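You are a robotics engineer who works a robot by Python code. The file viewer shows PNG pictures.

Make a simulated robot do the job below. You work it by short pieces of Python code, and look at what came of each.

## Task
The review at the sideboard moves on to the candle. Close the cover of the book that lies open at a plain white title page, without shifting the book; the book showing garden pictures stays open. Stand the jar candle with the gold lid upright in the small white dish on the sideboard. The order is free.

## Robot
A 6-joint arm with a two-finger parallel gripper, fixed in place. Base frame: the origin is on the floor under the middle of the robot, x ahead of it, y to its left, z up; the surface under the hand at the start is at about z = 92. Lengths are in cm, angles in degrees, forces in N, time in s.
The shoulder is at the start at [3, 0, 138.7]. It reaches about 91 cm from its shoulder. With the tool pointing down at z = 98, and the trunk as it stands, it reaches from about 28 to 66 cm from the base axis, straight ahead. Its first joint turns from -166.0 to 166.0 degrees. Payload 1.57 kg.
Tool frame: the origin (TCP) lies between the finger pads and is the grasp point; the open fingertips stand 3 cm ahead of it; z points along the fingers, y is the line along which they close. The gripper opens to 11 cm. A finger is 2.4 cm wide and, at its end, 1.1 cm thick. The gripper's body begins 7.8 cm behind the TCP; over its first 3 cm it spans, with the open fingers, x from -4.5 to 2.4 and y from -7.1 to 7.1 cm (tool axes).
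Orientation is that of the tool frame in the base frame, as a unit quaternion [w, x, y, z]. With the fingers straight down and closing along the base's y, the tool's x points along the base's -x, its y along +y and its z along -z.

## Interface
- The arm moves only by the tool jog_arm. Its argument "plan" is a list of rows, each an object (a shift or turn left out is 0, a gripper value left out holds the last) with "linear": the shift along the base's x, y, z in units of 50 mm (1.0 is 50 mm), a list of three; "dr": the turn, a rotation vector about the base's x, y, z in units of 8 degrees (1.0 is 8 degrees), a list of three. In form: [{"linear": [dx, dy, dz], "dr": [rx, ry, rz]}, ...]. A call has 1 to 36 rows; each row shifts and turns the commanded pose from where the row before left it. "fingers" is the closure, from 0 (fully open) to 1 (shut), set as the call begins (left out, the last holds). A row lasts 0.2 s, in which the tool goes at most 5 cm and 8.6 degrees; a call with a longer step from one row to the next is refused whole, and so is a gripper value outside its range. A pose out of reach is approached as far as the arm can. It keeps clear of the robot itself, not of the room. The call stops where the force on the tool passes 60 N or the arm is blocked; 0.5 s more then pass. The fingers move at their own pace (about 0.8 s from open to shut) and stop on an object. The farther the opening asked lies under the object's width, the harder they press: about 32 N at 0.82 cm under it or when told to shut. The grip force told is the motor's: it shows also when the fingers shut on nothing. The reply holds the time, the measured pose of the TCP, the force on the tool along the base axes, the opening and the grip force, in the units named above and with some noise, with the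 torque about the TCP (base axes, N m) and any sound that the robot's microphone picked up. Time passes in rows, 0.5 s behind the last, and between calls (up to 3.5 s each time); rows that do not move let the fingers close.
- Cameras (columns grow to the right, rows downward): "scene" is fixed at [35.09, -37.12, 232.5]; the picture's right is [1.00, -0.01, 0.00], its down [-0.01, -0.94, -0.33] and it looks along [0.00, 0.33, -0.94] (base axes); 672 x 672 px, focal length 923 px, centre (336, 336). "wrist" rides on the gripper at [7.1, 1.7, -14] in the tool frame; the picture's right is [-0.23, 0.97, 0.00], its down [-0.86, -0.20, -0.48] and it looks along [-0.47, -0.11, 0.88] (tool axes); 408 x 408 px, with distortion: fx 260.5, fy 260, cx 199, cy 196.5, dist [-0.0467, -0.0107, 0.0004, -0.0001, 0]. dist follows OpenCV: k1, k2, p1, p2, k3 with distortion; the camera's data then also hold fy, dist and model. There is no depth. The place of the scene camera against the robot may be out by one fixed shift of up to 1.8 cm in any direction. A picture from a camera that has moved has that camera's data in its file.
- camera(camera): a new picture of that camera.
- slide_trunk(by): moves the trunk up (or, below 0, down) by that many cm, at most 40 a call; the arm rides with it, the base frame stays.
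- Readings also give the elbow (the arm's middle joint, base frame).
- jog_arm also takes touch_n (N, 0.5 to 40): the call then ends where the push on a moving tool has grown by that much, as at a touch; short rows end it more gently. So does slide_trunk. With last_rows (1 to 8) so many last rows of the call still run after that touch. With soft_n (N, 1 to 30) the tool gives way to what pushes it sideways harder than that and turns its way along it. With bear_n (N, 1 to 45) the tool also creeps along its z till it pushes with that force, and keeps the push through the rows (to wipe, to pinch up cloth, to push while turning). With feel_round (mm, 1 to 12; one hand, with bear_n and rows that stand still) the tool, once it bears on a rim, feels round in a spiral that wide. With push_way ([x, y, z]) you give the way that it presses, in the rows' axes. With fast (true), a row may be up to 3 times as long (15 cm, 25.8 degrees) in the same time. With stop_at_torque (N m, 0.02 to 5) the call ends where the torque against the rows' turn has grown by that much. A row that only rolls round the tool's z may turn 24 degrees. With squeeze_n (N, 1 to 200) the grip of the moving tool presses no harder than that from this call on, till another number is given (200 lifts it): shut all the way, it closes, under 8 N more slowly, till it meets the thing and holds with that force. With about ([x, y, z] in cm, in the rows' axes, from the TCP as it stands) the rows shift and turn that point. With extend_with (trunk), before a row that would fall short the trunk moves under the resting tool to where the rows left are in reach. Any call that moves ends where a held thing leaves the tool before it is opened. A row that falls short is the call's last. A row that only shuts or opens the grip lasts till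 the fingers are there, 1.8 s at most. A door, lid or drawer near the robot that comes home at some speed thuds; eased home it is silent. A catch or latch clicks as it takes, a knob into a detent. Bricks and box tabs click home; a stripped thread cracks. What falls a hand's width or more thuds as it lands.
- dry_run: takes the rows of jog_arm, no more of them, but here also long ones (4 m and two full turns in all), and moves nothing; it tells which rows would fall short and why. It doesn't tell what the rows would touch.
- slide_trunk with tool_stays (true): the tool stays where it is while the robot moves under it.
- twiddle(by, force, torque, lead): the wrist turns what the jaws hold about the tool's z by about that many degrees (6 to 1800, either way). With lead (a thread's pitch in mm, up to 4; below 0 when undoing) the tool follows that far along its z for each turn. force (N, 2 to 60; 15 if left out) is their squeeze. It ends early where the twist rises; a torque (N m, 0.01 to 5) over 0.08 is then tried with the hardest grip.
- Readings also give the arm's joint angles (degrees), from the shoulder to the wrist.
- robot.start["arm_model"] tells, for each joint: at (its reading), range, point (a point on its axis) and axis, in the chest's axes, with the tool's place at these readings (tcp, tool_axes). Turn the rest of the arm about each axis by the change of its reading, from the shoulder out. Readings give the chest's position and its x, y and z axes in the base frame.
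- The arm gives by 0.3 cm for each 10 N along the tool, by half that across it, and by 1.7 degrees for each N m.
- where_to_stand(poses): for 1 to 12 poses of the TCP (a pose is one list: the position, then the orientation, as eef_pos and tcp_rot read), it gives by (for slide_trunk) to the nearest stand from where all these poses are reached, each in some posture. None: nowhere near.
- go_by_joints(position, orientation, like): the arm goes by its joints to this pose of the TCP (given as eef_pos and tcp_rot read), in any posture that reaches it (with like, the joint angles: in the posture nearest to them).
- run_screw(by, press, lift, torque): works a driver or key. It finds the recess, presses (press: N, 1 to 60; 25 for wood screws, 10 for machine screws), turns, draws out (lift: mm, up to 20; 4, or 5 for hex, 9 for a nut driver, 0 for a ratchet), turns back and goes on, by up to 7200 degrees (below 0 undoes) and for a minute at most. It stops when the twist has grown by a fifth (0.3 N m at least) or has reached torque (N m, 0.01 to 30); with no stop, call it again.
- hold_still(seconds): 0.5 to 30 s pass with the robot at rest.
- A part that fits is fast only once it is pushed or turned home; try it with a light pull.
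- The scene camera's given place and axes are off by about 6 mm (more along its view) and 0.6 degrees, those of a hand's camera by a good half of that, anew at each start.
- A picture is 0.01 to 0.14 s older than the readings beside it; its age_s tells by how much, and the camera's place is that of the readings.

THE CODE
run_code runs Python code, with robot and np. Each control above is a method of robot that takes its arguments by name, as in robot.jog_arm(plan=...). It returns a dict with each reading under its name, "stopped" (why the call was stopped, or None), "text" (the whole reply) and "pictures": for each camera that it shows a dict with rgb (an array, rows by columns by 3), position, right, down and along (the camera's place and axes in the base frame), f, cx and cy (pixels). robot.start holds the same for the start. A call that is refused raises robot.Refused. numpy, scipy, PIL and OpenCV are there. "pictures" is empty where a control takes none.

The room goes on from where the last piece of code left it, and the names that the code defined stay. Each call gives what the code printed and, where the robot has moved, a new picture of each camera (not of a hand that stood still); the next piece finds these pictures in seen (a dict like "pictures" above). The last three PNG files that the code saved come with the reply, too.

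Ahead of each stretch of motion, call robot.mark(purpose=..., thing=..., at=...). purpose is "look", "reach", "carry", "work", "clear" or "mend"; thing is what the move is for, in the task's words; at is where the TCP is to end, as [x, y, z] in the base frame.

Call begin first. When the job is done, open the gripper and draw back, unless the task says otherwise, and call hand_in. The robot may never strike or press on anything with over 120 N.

Request:
begin()

```text
The code runs in /workdir/runs/start0.
time_s: 0.0
eef_pos: [51.77, 15.91, 129.15]
tcp_rot: [-0.001, 0.0, 1.0, 0.0]
wrist_force: [-0.2, -0.1, 0.3]
moment: [0.03, 0.0, 0.0]
width: 10.99
grip_force: 0.0
joint angles: [-18.0, 33.1, 0.0, 85.5, -20.1, 72.2, -2.1]
elbow: [23.64, 6.48, 165.31]
trunk travel left (down, up): [-38.0, 21.0]
chest position: [0.09, -0.01, 138.72]
chest axes: [[1.0, 0.0004, 0.0], [-0.0004, 1.0, 0.0], [0.0, 0.0, 1.0]]
at 0 s; pictures: scene, wrist
```

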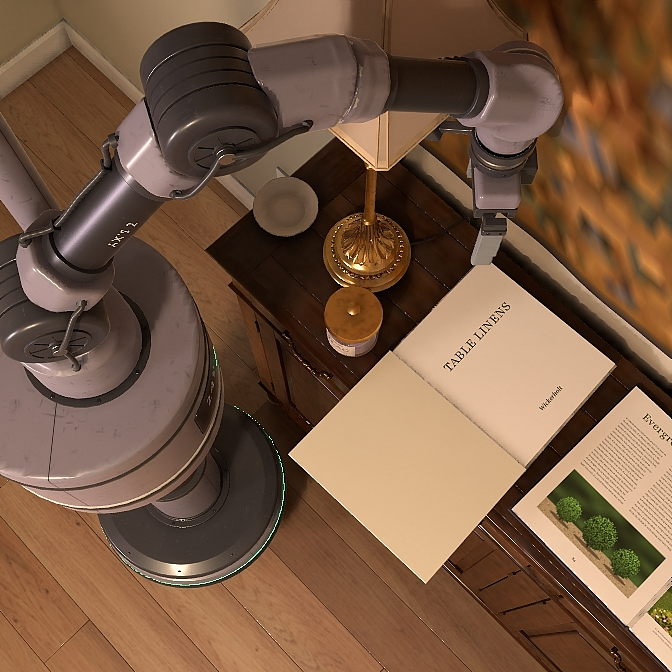

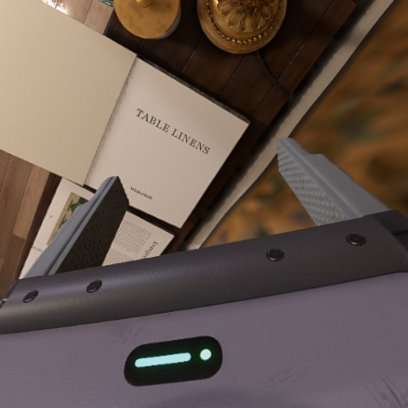

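```python
from PIL import Image
import cv2, json
s=robot.start
print(s.keys())
for k,v in s.items():
    if k not in('pictures',): print(k,v)
for c,p in s['pictures'].items():
    print(c,{k:v for k,v in p.items() if k!='rgb'})
P0=s['pictures']
im=Image.fromarray(P0['scene']['rgb'])
im.resize((1344,1344),Image.LANCZOS).save('s0.png')
im.crop((230,150,450,400)).resize((1100,1250),Image.LANCZOS).save('s1.png')
Image.fromarray(P0['wrist']['rgb']).resize((1224,1224),Image.LANCZOS).save('w0.png')
```

```text
dict_keys(['stopped', 'text', 'time_s', 'eef_pos', 'tcp_rot', 'wrist_force', 'moment', 'width', 'grip_force', 'joint angles', 'elbow', 'trunk travel left (down, up)', 'chest position', 'chest axes', 'pictures', 'arm_model'])
stopped None
text time_s: 0.0
eef_pos: [51.77, 15.91, 129.15]
tcp_rot: [-0.001, 0.0, 1.0, 0.0]
wrist_force: [-0.2, -0.1, 0.3]
moment: [0.03, 0.0, 0.0]
width: 10.99
grip_force: 0.0
joint angles: [-18.0, 33.1, 0.0, 85.5, -20.1, 72.2, -2.1]
elbow: [23.64, 6.48, 165.31]
trunk travel left (down, up): [-38.0, 21.0]
chest position: [0.09, -0.01, 138.72]
chest axes: [[1.0, 0.0004, 0.0], [-0.0004, 1.0, 0.0], [0.0, 0.0, 1.0]]
time_s 0.0
eef_pos [51.77, 15.91, 129.15]
tcp_rot [-0.001, 0.0, 1.0, 0.0]
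wrist_force [-0.2, -0.1, 0.3]
moment [0.03, 0.0, 0.0]
width 10.99
grip_force 0.0
joint angles [-18.0, 33.1, 0.0, 85.5, -20.1, 72.2, -2.1]
elbow [23.64, 6.48, 165.31]
trunk travel left (down, up) [-38.0, 21.0]
chest position [0.09, -0.01, 138.72]
chest axes [[1.0, 0.0004, 0.0], [-0.0004, 1.0, 0.0], [0.0, 0.0, 1.0]]
arm_model {'at': [-17.98, 33.12, 0.0, 85.49, -20.05, 72.24, -2.09], 'range': [[-164.0, 164.0], [-84.0, 118.0], [0.0, 0.0], [2.0, 147.0], [-164.0, 164.0], [-164.0, 164.0], [-172.0, 172.0]], 'point': [[3.0, 0.0, -16.19], [3.0, 0.0, 0.0], [8.35, 1.74, 8.62], [23.74, 6.73, 26.75], [33.87, 10.02, 25.1], [51.86, 15.86, 14.78], [51.86, 15.86, 7.78]], 'axis': [[0.0, 0.0, -1.0], [-0.3088, 0.9511, 0.0], [0.0, 0.0, 0.0], [-0.3088, 0.9511, 0.0], [0.835, 0.2711, -0.4789], [0.0312, 0.8654, -0.5002], [0.0, 0.0, -1.0]], 'slides': [False, False, False, False, False, False, False], 'tcp': [51.86, 15.86, -9.52], 'tool_axes': [[-1.0, -0.0004, 0.0], [-0.0004, 1.0, 0.0], [0.0, 0.0, -1.0]]}
scene {'position': array([ 35.09, -37.12, 232.5 ]), 'right': array([ 1.    , -0.0091,  0.    ]), 'down': array([-0.0086, -0.9446, -0.3281]), 'along': array([ 0.003 ,  0.3281, -0.9446]), 'f': 923.2, 'cx': 336.0, 'cy': 336.0, 'age_s': 0.022}
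wrist {'position': array([ 44.65,  17.57, 143.31]), 'right': array([2.256e-01, 9.742e-01, 1.000e-04]), 'down': array([ 0.8552, -0.1981,  0.4791]), 'along': array([ 0.4668, -0.108 , -0.8778]), 'f': 260.5, 'cx': 199.0, 'cy': 196.5, 'fy': 260.0, 'dist': array([-0.0467, -0.0107,  0.0004, -0.0001,  0.    ]), 'model': 'radial', 'age_s': 0.023}
at 0 s; pictures: s0.png, s1.png, w0.png
```

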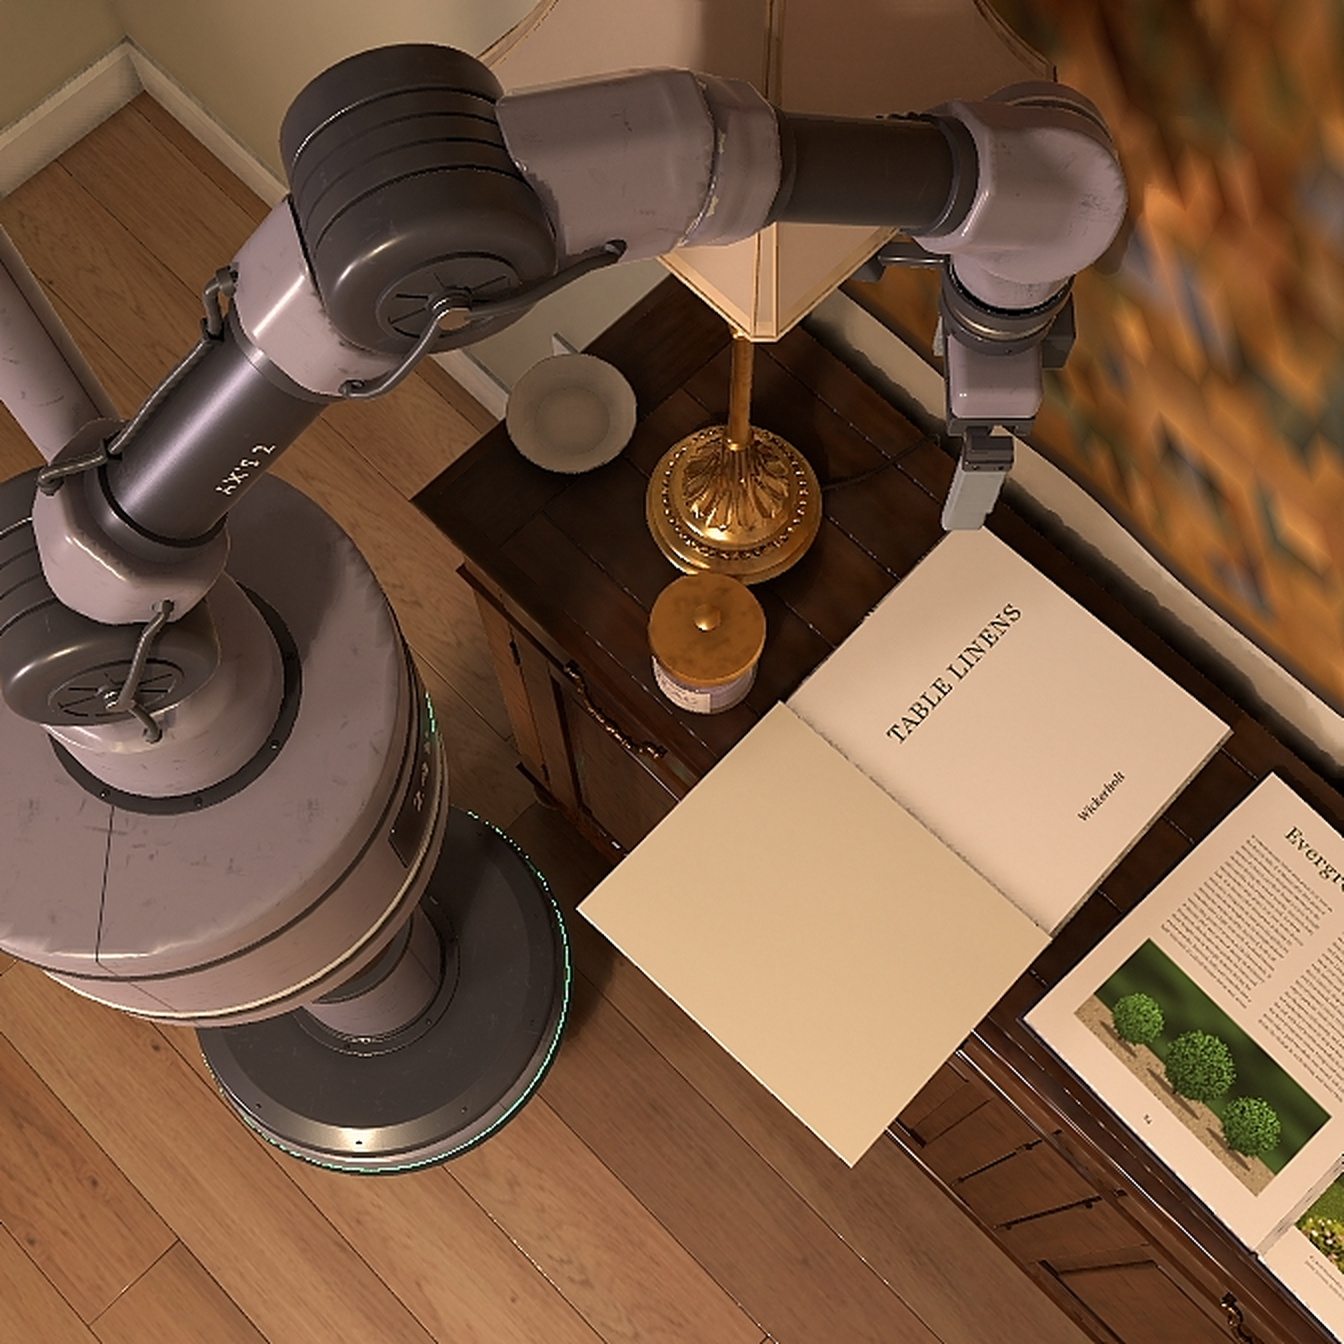

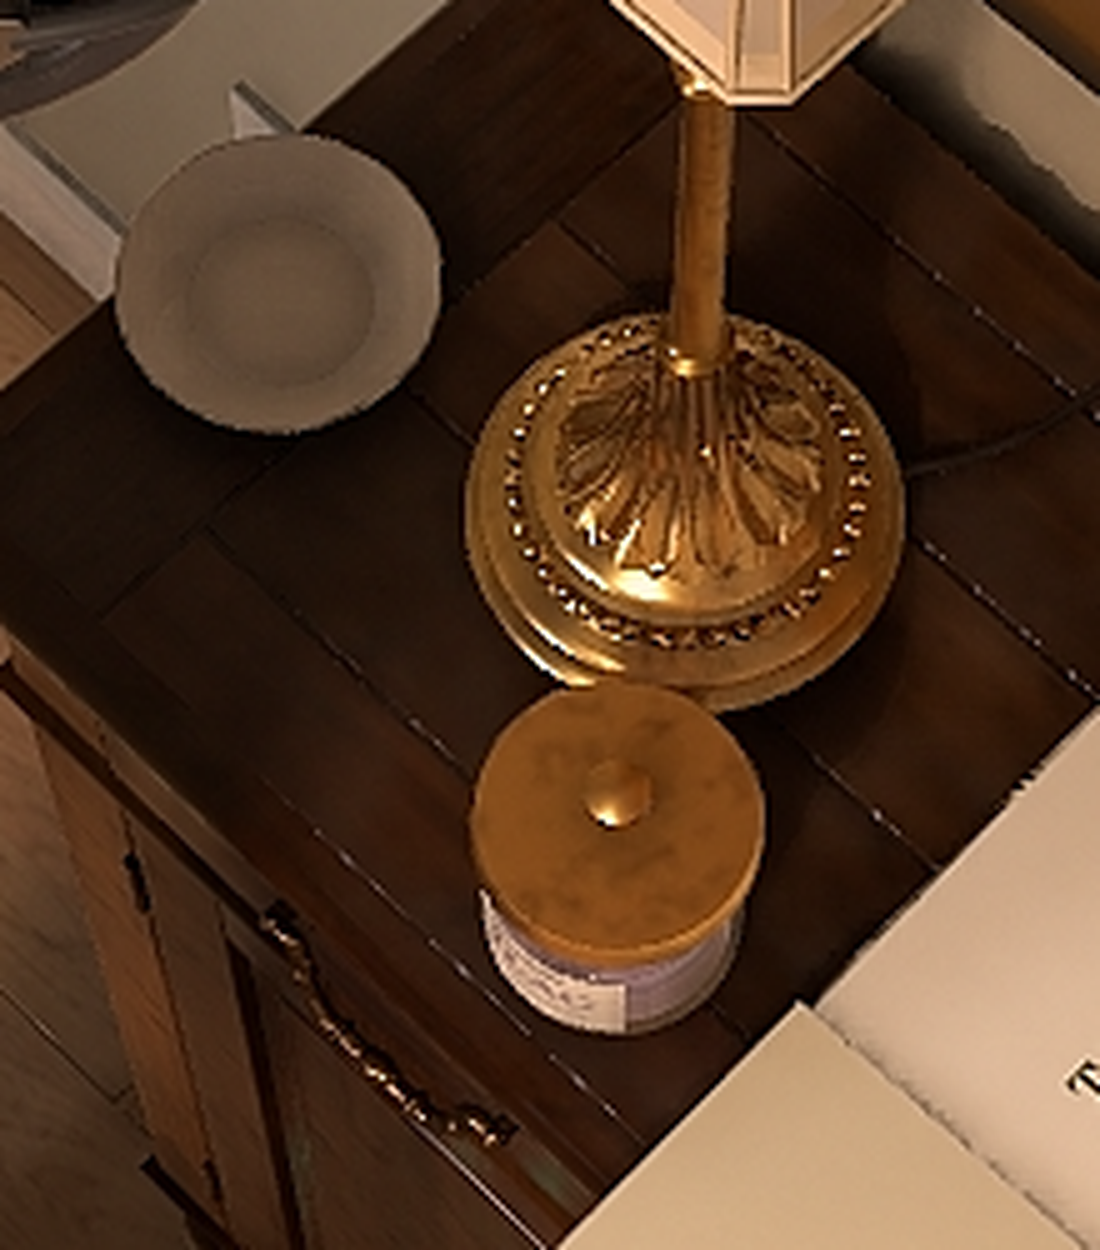

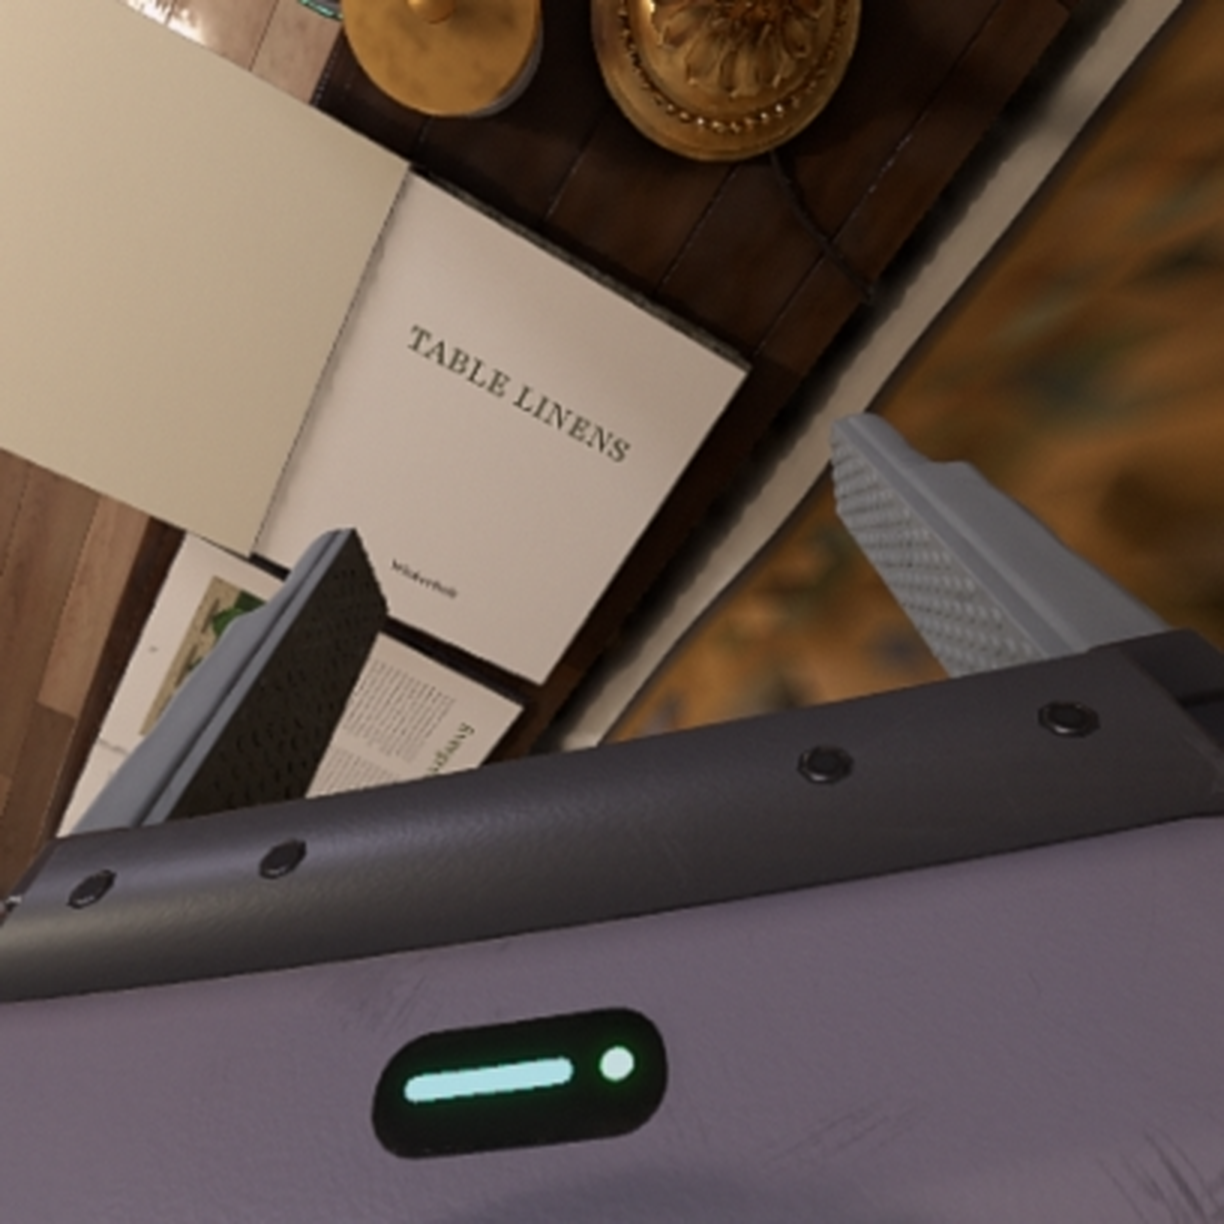

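```python
from scipy.spatial.transform import Rotation as R
np.set_printoptions(precision=2,suppress=True,linewidth=150)
def ray(p,u,v):
    if 'dist' in p:
        K=np.array([[p['f'],0,p['cx']],[0,p['fy'],p['cy']],[0,0,1]])
        x,y=cv2.undistortPoints(np.array([[[u,v]]],float),K,np.array(p['dist'])).ravel()
    else:
        x,y=(u-p['cx'])/p['f'],(v-p['cy'])/p['f']
    d=np.array(p['along'])+x*np.array(p['right'])+y*np.array(p['down'])
    return np.array(p['position']),d/np.linalg.norm(d)
def onz(p,u,v,z):
    o,d=ray(p,u,v); return o+d*(z-o[2])/d[2]
def proj(p,X):
    X=np.atleast_2d(X)-np.array(p['position'])
    c=np.stack([X@p['right'],X@p['down'],X@p['along']],1)
    if 'dist' in p:
        K=np.array([[p['f'],0,p['cx']],[0,p['fy'],p['cy']],[0,0,1]])
        return cv2.projectPoints(c,np.zeros(3),np.zeros(3),K,np.array(p['dist']))[0].reshape(-1,2)
    return np.stack([p['cx']+p['f']*c[:,0]/c[:,2],p['cy']+p['f']*c[:,1]/c[:,2]],1)
def tri(*obs):
    A=np.zeros((3,3));b=np.zeros(3);rs=[]
    for p,u,v in obs:
        o,d=ray(p,u,v);M=np.eye(3)-np.outer(d,d);A+=M;b+=M@o;rs.append((o,M))
    X=np.linalg.solve(A,b)
    return X,[round(float(np.linalg.norm(M@(X-o))),2) for o,M in rs]
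def crop(p,box,sc,name,gain=1.0,pts=None):
    a=p['rgb']
    if gain!=1: a=(255*(a/255.)**(1/gain)).astype(np.uint8)
    im=Image.fromarray(a).crop(box); im=im.resize((im.width*sc,im.height*sc),Image.BICUBIC)
    a=np.array(im)
    if pts is not None:
        for u,v in pts:
            cv2.circle(a,(int((u+.5-box[0])*sc),int((v+.5-box[1])*sc)),2,(0,255,0),-1)
    Image.fromarray(a).save(name)
S=P0['scene'];W=P0['wrist']
pairs={'spine top(page)':((786,704),(413,172)),'cover hinge top':((780,701),(410,162)),'page far top':((967,513),(749,372)),'page far bottom':((1231,730),(539,684)),'spine bottom':((1052,938),(251,556)),'knob':((707,617),(430,0)),'garden corner':((1273,772),(523,706))}
for k,(a,b) in pairs.items():
    print(k,*tri((S,a[0]/2-.5,a[1]/2-.5),(W,b[0]/3-.5,b[1]/3-.5)))
for k,a in {'cover c1':(577,909),'cover c2':(851,1167),'hinge top':(780,701),'hinge bot':(1052,938),'dish':(571,412),'sb corner':(411,498),'lamp':(734,505)}.items():
    print(k,[onz(S,a[0]/2,a[1]/2,z) for z in (92,94,96)])
# fingertips
print(proj(S,[[51.77,15.91-5.5,126.15],[51.77,15.91-6.6,126.15]])*2)
crop(S,(280,240,672,600),3,'a.png',1.5)
crop(S,(200,0,600,300),3,'b.png',1.5)
```

```text
spine top(page) [43.31  7.71 96.49] [0.98, 0.98]
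cover hinge top [42.83  7.8  96.99] [0.97, 0.97]
page far top [58.92 24.62 93.19] [0.97, 0.97]
page far bottom [78.71  5.44 93.81] [0.75, 0.75]
spine bottom [ 62.89 -10.95  95.42] [0.82, 0.82]
knob [ 37.4   12.03 104.52] [0.73, 0.73]
garden corner [82.6   2.82 90.85] [0.78, 0.78]
cover c1 [array([28.03, -7.6 , 92.  ]), array([28.13, -8.02, 94.  ]), array([28.23, -8.44, 96.  ])]
cover c2 [array([ 48.38, -27.05,  92.  ]), array([ 48.19, -27.2 ,  94.  ]), array([ 48.  , -27.34,  96.  ])]
hinge top [array([44.17,  9.14, 92.  ]), array([44.04,  8.48, 94.  ]), array([43.91,  7.83, 96.  ])]
hinge bot [array([ 64.49, -10.19,  92.  ]), array([ 64.07, -10.57,  94.  ]), array([ 63.66, -10.95,  96.  ])]
dish [array([27.19, 35.07, 92.  ]), array([27.31, 34.04, 94.  ]), array([27.42, 33.02, 96.  ])]
sb corner [array([13.94, 27.22, 92.  ]), array([14.24, 26.3 , 94.  ]), array([14.54, 25.39, 96.  ])]
lamp [array([40.83, 26.34, 92.  ]), array([40.75, 25.43, 94.  ]), array([40.66, 24.53, 96.  ])]
[[930.39 510.63]
 [931.35 526.71]]
at 0 s; pictures: a.png, b.png
```

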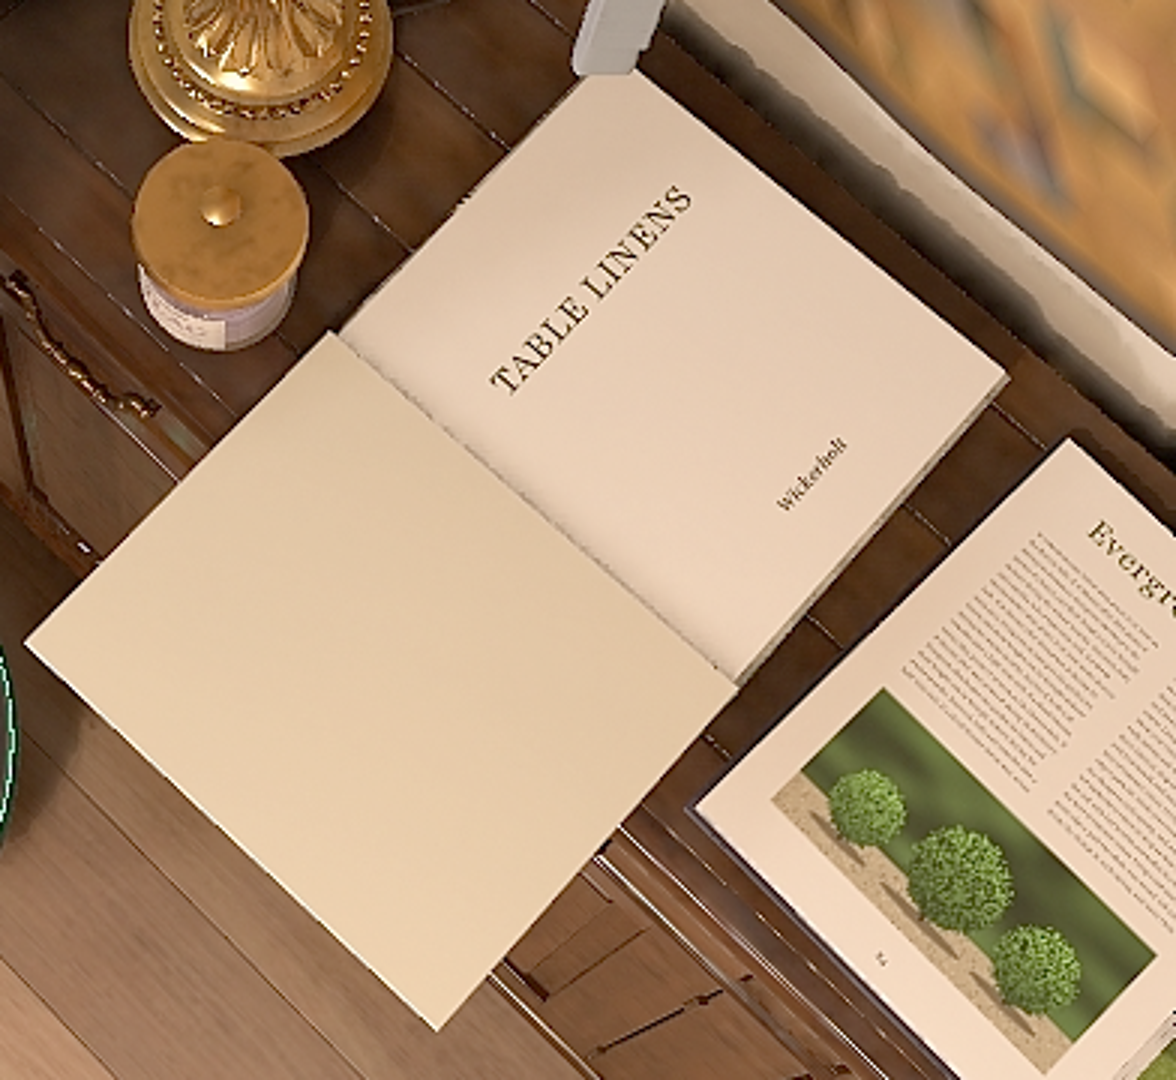

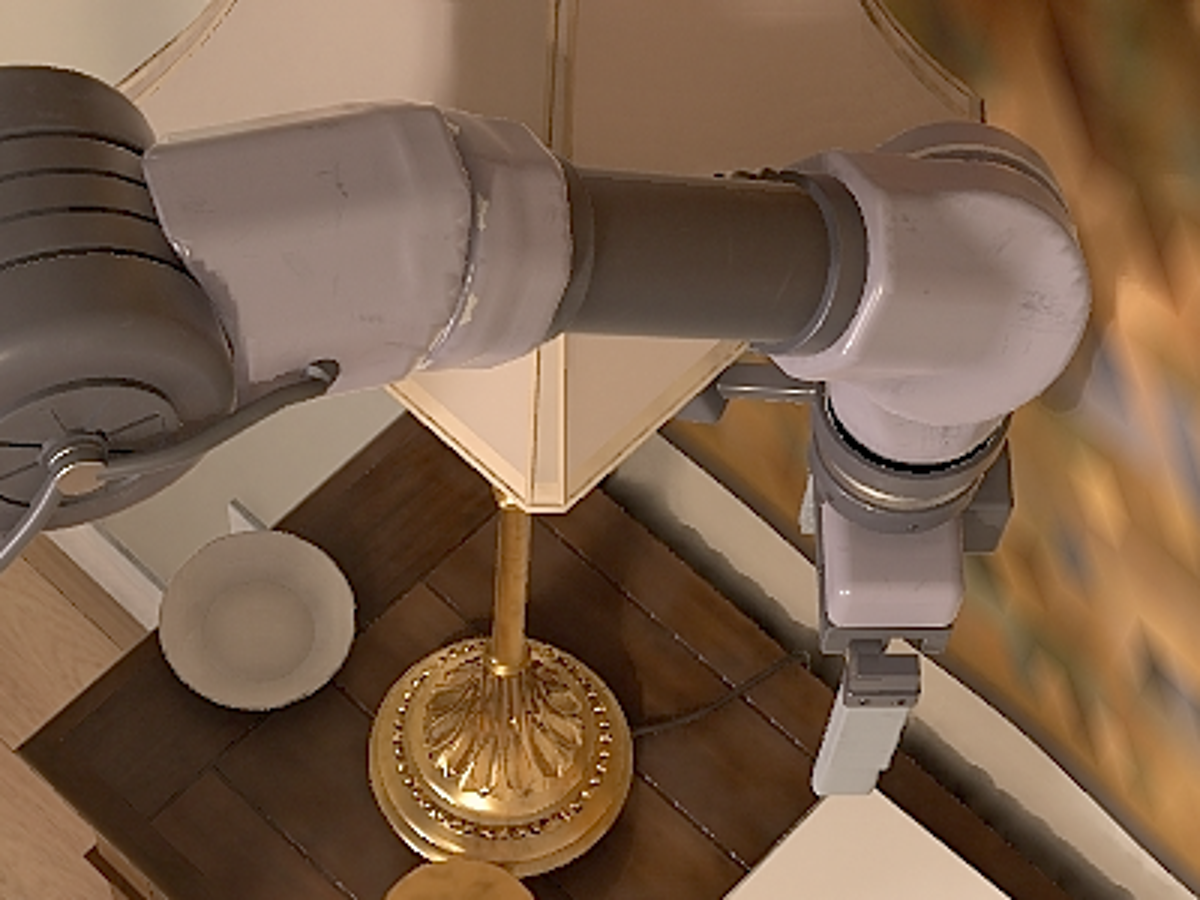

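```python
from scipy.ndimage import map_coordinates, gaussian_filter
from scipy.optimize import least_squares
def avgpic(cam,n=5):
    ps=[robot.camera(camera=cam)['pictures'][cam] for i in range(n)]
    q=dict(ps[0]); q['rgb']=np.mean([p['rgb'].astype(float) for p in ps],0).round().astype(np.uint8)
    for k in('position','right','down','along'): q[k]=np.mean([p[k] for p in ps],0)
    return q
AM=robot.start['arm_model']
def fk(q,cz=138.72):
    Rm=np.eye(3);t=np.zeros(3);pts=[];axs=[]
    for i in range(7):
        p=np.array(AM['point'][i]);a=np.array(AM['axis'][i])
        pts.append(Rm@p+t);axs.append(Rm@a)
        if i==2: continue
        Ri=R.from_rotvec(a/np.linalg.norm(a)*np.radians(q[i]-AM['at'][i])).as_matrix()
        t=t+Rm@(p-Ri@p);Rm=Rm@Ri
    o=np.array([0,0,cz])
    return Rm@np.array(AM['tcp'])+t+o,Rm@np.array(AM['tool_axes']).T,np.array(pts)+o,np.array(axs)
def ik(pos,Rt,q0,cz):
    idx=[0,1,3,4,5,6]
    def f(x):
        q=np.zeros(7);q[idx]=x
        p,Rr,_,_=fk(q,cz)
        return np.r_[p-pos,30*R.from_matrix(Rr@Rt.T).as_rotvec()]
    r=least_squares(f,np.array(q0,float)[idx]);q=np.zeros(7);q[idx]=r.x
    return q,np.linalg.norm(r.fun)
S2=dict(S);S2['position']=S['position']+np.array([-1.9,0.1,0])
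for z in (140,143,146,149,152):
    print(z,'near',onz(S2,382,170,z),'right',onz(S2,527,35,z),'edgeL',onz(S2,329,129,z),'edgeR',onz(S2,449,115,z),'axis px',proj(S2,[38.9,25.6,z]))
p,Rr,pts,axs=fk(AM['at'])
print(pts)
crop(S,(0,0,672,400),2,'a.png',1.5,pts=proj(S2,np.vstack([pts,p,W['position']])))
crop(S,(400,0,600,280),5,'b.png',1.7)
crop(W,(130,0,408,270),4,'c.png',1.9)
```

```text
140 near [ 38.87  14.94 140.  ] right [ 56.68  33.01 140.  ] edgeL [ 32.91  20.32 140.  ] edgeR [ 46.8   22.06 140.  ] axis px [[379.96  89.24]]
143 near [ 38.68  13.26 143.  ] right [ 55.92  30.74 143.  ] edgeL [ 32.92  18.46 143.  ] edgeR [ 46.36  20.14 143.  ] axis px [[381.15  73.94]]
146 near [ 38.5   11.57 146.  ] right [ 55.15  28.47 146.  ] edgeL [ 32.93  16.6  146.  ] edgeR [ 45.92  18.22 146.  ] axis px [[382.4   57.79]]
149 near [ 38.32   9.89 149.  ] right [ 54.39  26.2  149.  ] edgeL [ 32.94  14.74 149.  ] edgeR [ 45.48  16.31 149.  ] axis px [[383.72  40.73]]
152 near [ 38.13   8.2  152.  ] right [ 53.63  23.93 152.  ] edgeL [ 32.94  12.88 152.  ] edgeR [ 45.04  14.39 152.  ] axis px [[385.12  22.66]]
[[  3.     0.   122.53]
 [  3.     0.   138.72]
 [  8.35   1.74 147.34]
 [ 23.74   6.73 165.47]
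 [ 33.87  10.02 163.82]
 [ 51.86  15.86 153.5 ]
 [ 51.86  15.86 146.5 ]]
at 0 s; pictures: a.png, b.png, c.png
```

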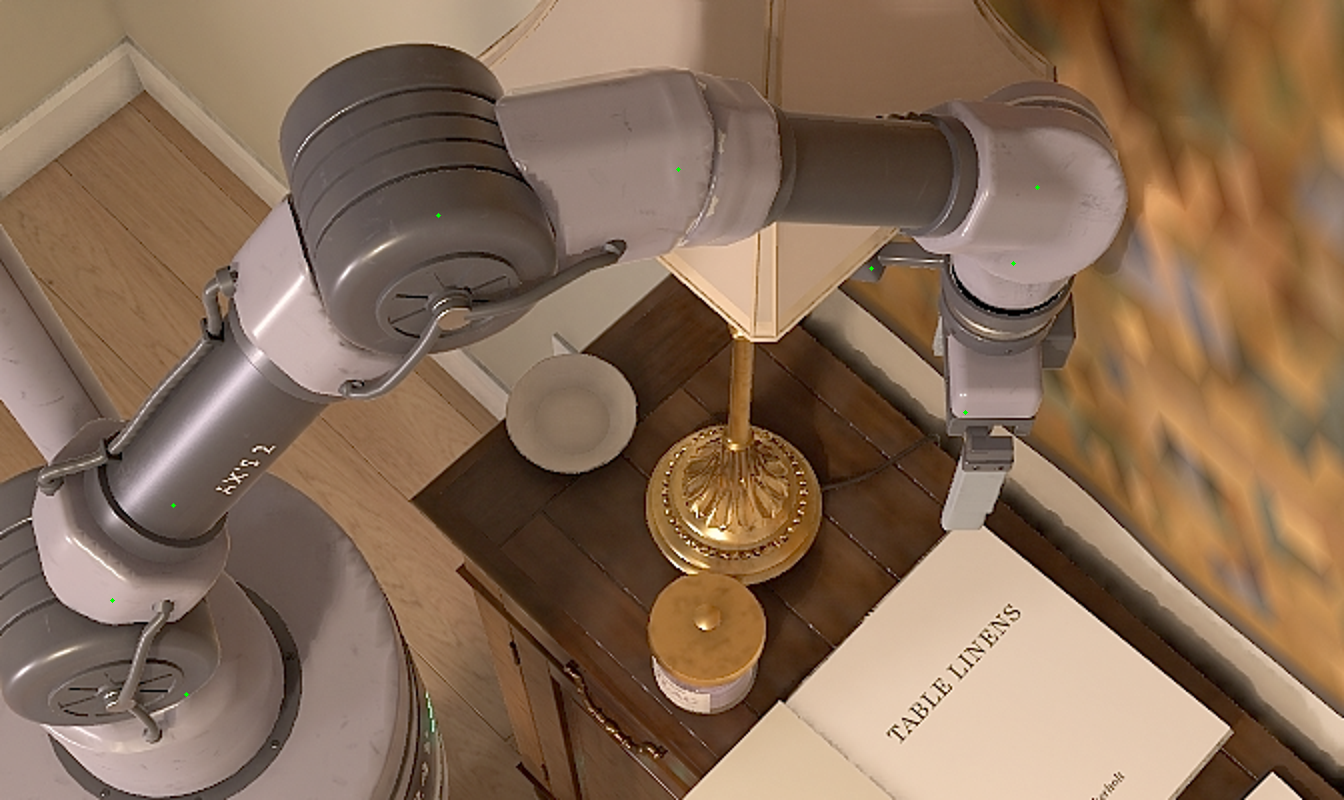

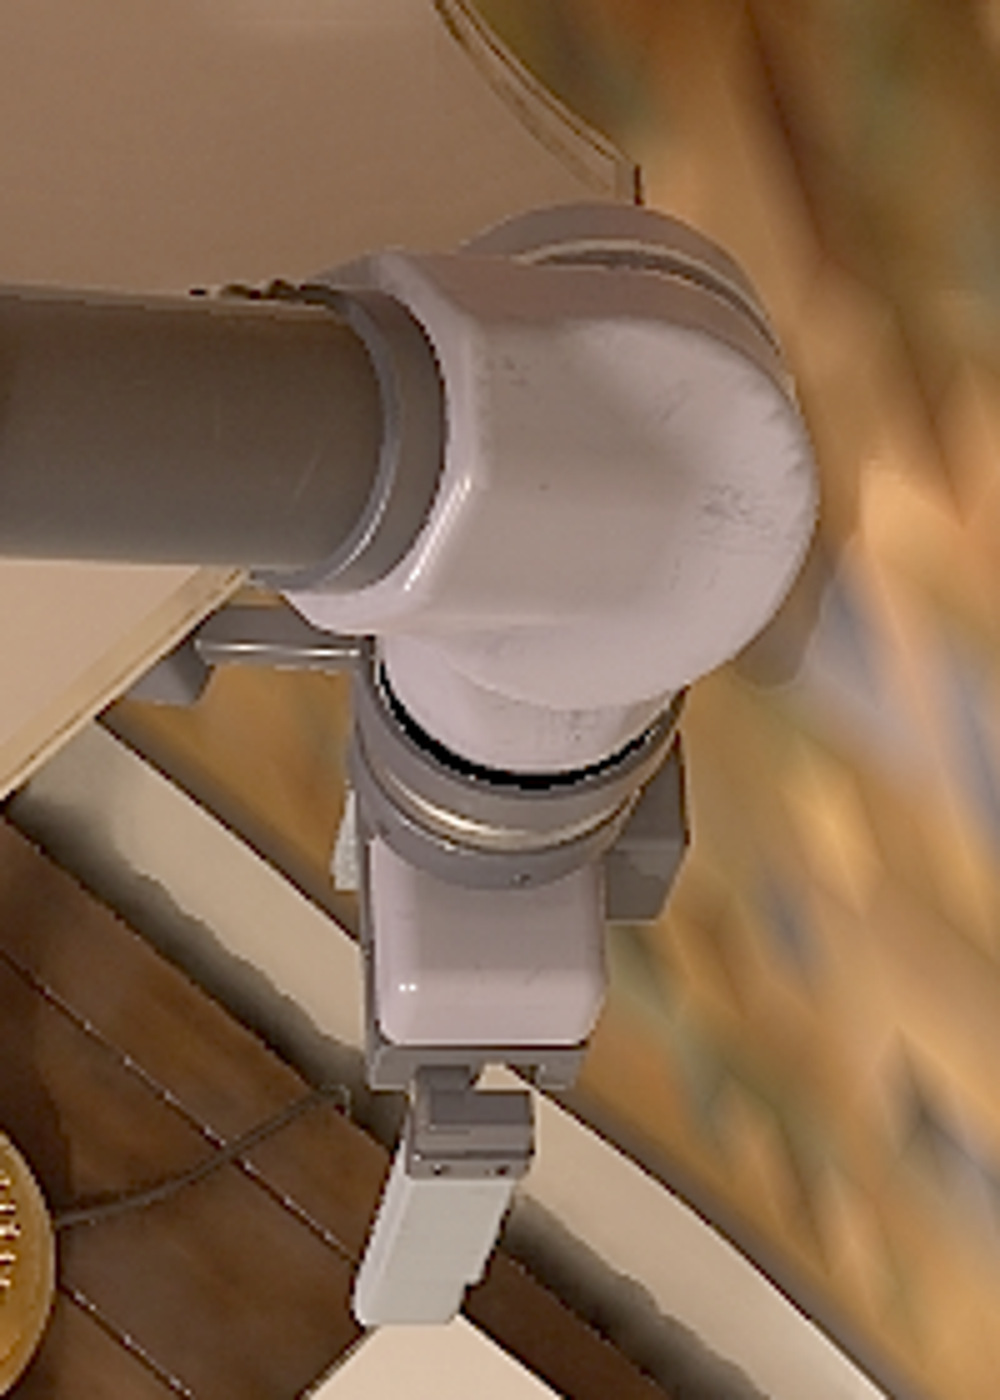

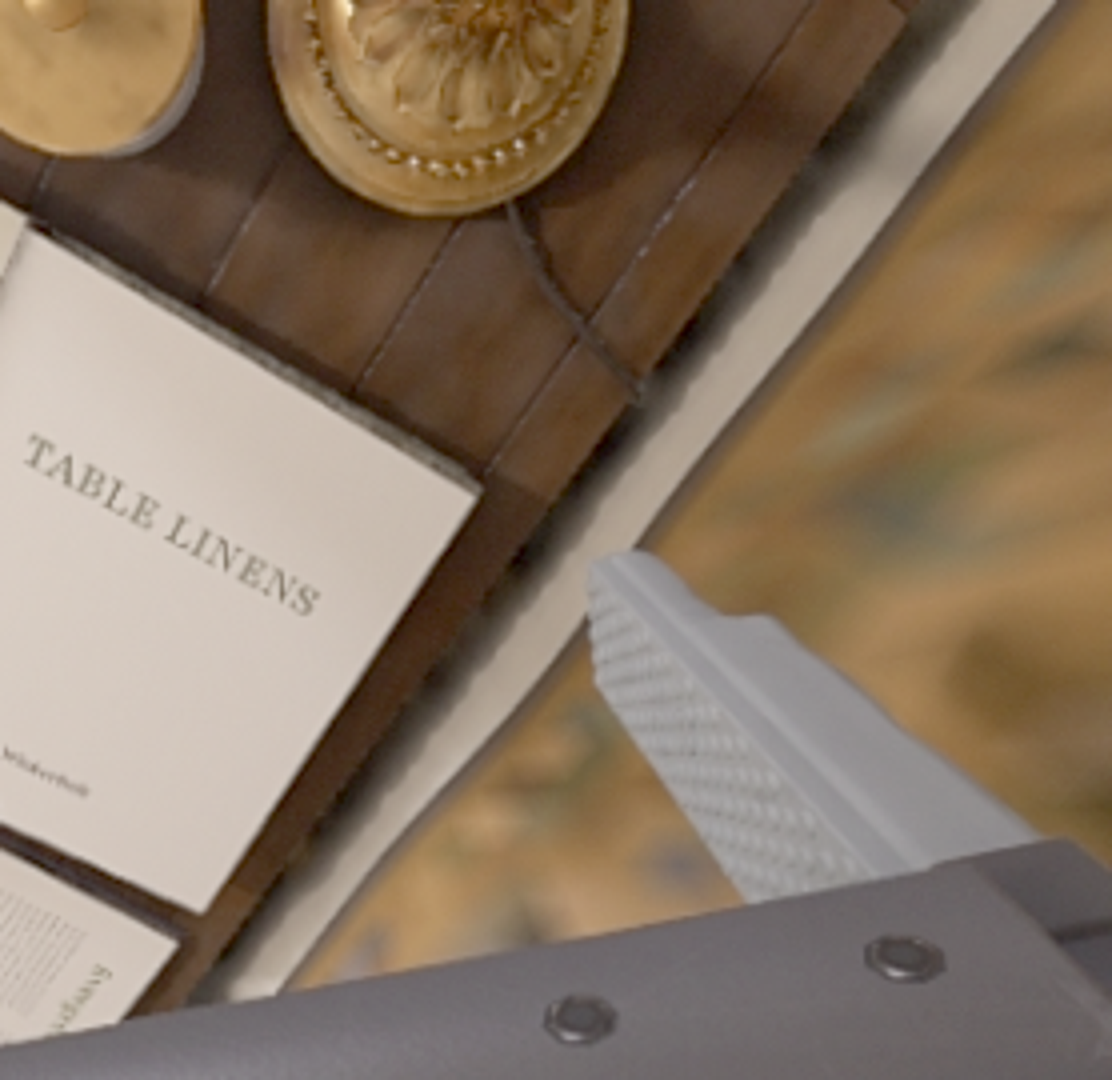

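```python
S=avgpic('scene',4);W=avgpic('wrist',4)
def undist(p,uv):
    uv=np.array(uv,float).reshape(-1,2)
    if 'dist' in p:
        K=np.array([[p['f'],0,p['cx']],[0,p['fy'],p['cy']],[0,0,1]])
        return cv2.undistortPoints(uv[:,None],K,np.array(p['dist'])).reshape(-1,2)
    return (uv-[p['cx'],p['cy']])/p['f']
def edgepts(p,a,b,w=2.5,n=30,t0=.08,t1=.92,sign=0):
    g=gaussian_filter(p['rgb'].astype(float).mean(2),0.6)
    a=np.array(a,float);b=np.array(b,float);d=(b-a)/np.linalg.norm(b-a);nn=np.array([-d[1],d[0]])
    out=[];ss=np.arange(-w,w+.01,.1)
    for t in np.linspace(t0,t1,n):
        c=a+t*(b-a);q=c+ss[:,None]*nn
        pr=map_coordinates(g,[q[:,1],q[:,0]],order=3);gr=np.gradient(pr)
        gr=np.abs(gr) if sign==0 else sign*gr
        out.append(q[np.argmax(gr)])
    return np.array(out)
s_=lambda u,v:(u/2-.25,v/2-.25)
w_=lambda u,v:(u/3-.33,v/3-.33)
E={}
E['S']={'ctop':edgepts(S,s_(577,909),s_(780,701)),'cfree':edgepts(S,s_(577,909),s_(851,1167)),'cbot':edgepts(S,s_(851,1167),s_(1052,938)),
 'ptop':edgepts(S,s_(786,704),s_(948,531)),'pfore':edgepts(S,s_(985,527),s_(1231,730))}
E['W']={'ctop':edgepts(W,w_(110,0),w_(410,162)),'cbot':edgepts(W,w_(0,447),w_(180,526)),'ptop':edgepts(W,w_(413,172),w_(749,372)),'pfore':edgepts(W,w_(749,372),w_(539,684)),'pbot':edgepts(W,w_(539,684),w_(392,615))}
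crop(S,(280,240,672,600),3,'a.png',1.2,pts=np.vstack(list(E['S'].values())))
crop(W,(0,0,300,260),4,'b.png',1.2,pts=np.vstack(list(E['W'].values())))
for z in (94,95,96):
  for nm,p in(('S',S2),('W',W)):
    for k,v in E[nm].items():
        X=np.array([onz(p,*q,z) for q in v])[:,:2];c=X.mean(0);d=np.linalg.svd(X-c)[2][0];d*=np.sign(d[0])
        print(z,nm,k,c,round(np.degrees(np.arctan2(d[1],d[0])),2),'s,n',np.array([c@[.7193,-.6947],c@[.6947,.7193]]))
```

```text
94 S ctop [33.94  0.35] 45.91 s,n [24.17 23.83]
94 S cfree [ 36.36 -17.67] -43.7 s,n [38.43 12.55]
94 S cbot [ 54.1 -18.9] 46.24 s,n [52.04 23.99]
94 S ptop [49.26 15.69] 46.35 s,n [24.54 45.51]
94 S pfore [68.55 14.61] -43.59 s,n [39.16 58.13]
94 W ctop [35.79  0.87] 47.37 s,n [25.13 25.49]
94 W cbot [ 55.13 -20.6 ] 48.59 s,n [53.97 23.48]
94 W ptop [49.79 15.46] 47.15 s,n [25.07 45.71]
94 W pfore [67.09 15.49] -42.86 s,n [37.5  57.75]
94 W pbot [73.64  0.65] 47.29 s,n [52.52 51.62]
95 S ctop [33.94  0.08] 45.91 s,n [24.36 23.63]
95 S cfree [ 36.34 -17.81] -43.7 s,n [38.51 12.43]
95 S cbot [ 53.95 -19.03] 46.24 s,n [52.03 23.79]
95 S ptop [49.15 15.31] 46.35 s,n [24.72 45.16]
95 S pfore [68.3  14.24] -43.59 s,n [39.23 57.68]
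95 W ctop [35.97  1.21] 47.37 s,n [25.03 25.86]
95 W cbot [ 54.92 -19.83] 48.59 s,n [53.28 23.89]
95 W ptop [49.69 15.51] 47.15 s,n [24.97 45.67]
95 W pfore [66.64 15.53] -42.86 s,n [37.14 57.46]
95 W pbot [73.05  0.99] 47.29 s,n [51.86 51.46]
96 S ctop [33.93 -0.19] 45.91 s,n [24.54 23.44]
96 S cfree [ 36.31 -17.95] -43.7 s,n [38.59 12.32]
96 S cbot [ 53.8  -19.16] 46.24 s,n [52.01 23.6 ]
96 S ptop [49.03 14.93] 46.35 s,n [24.9 44.8]
96 S pfore [68.04 13.86] -43.59 s,n [39.31 57.24]
96 W ctop [36.14  1.55] 47.37 s,n [24.92 26.22]
96 W cbot [ 54.71 -19.05] 48.59 s,n [52.59 24.3 ]
96 W ptop [49.58 15.55] 47.15 s,n [24.86 45.63]
96 W pfore [66.18 15.57] -42.86 s,n [36.78 57.18]
96 W pbot [72.46  1.33] 47.29 s,n [51.2 51.3]
at 0 s; pictures: a.png, b.png
```

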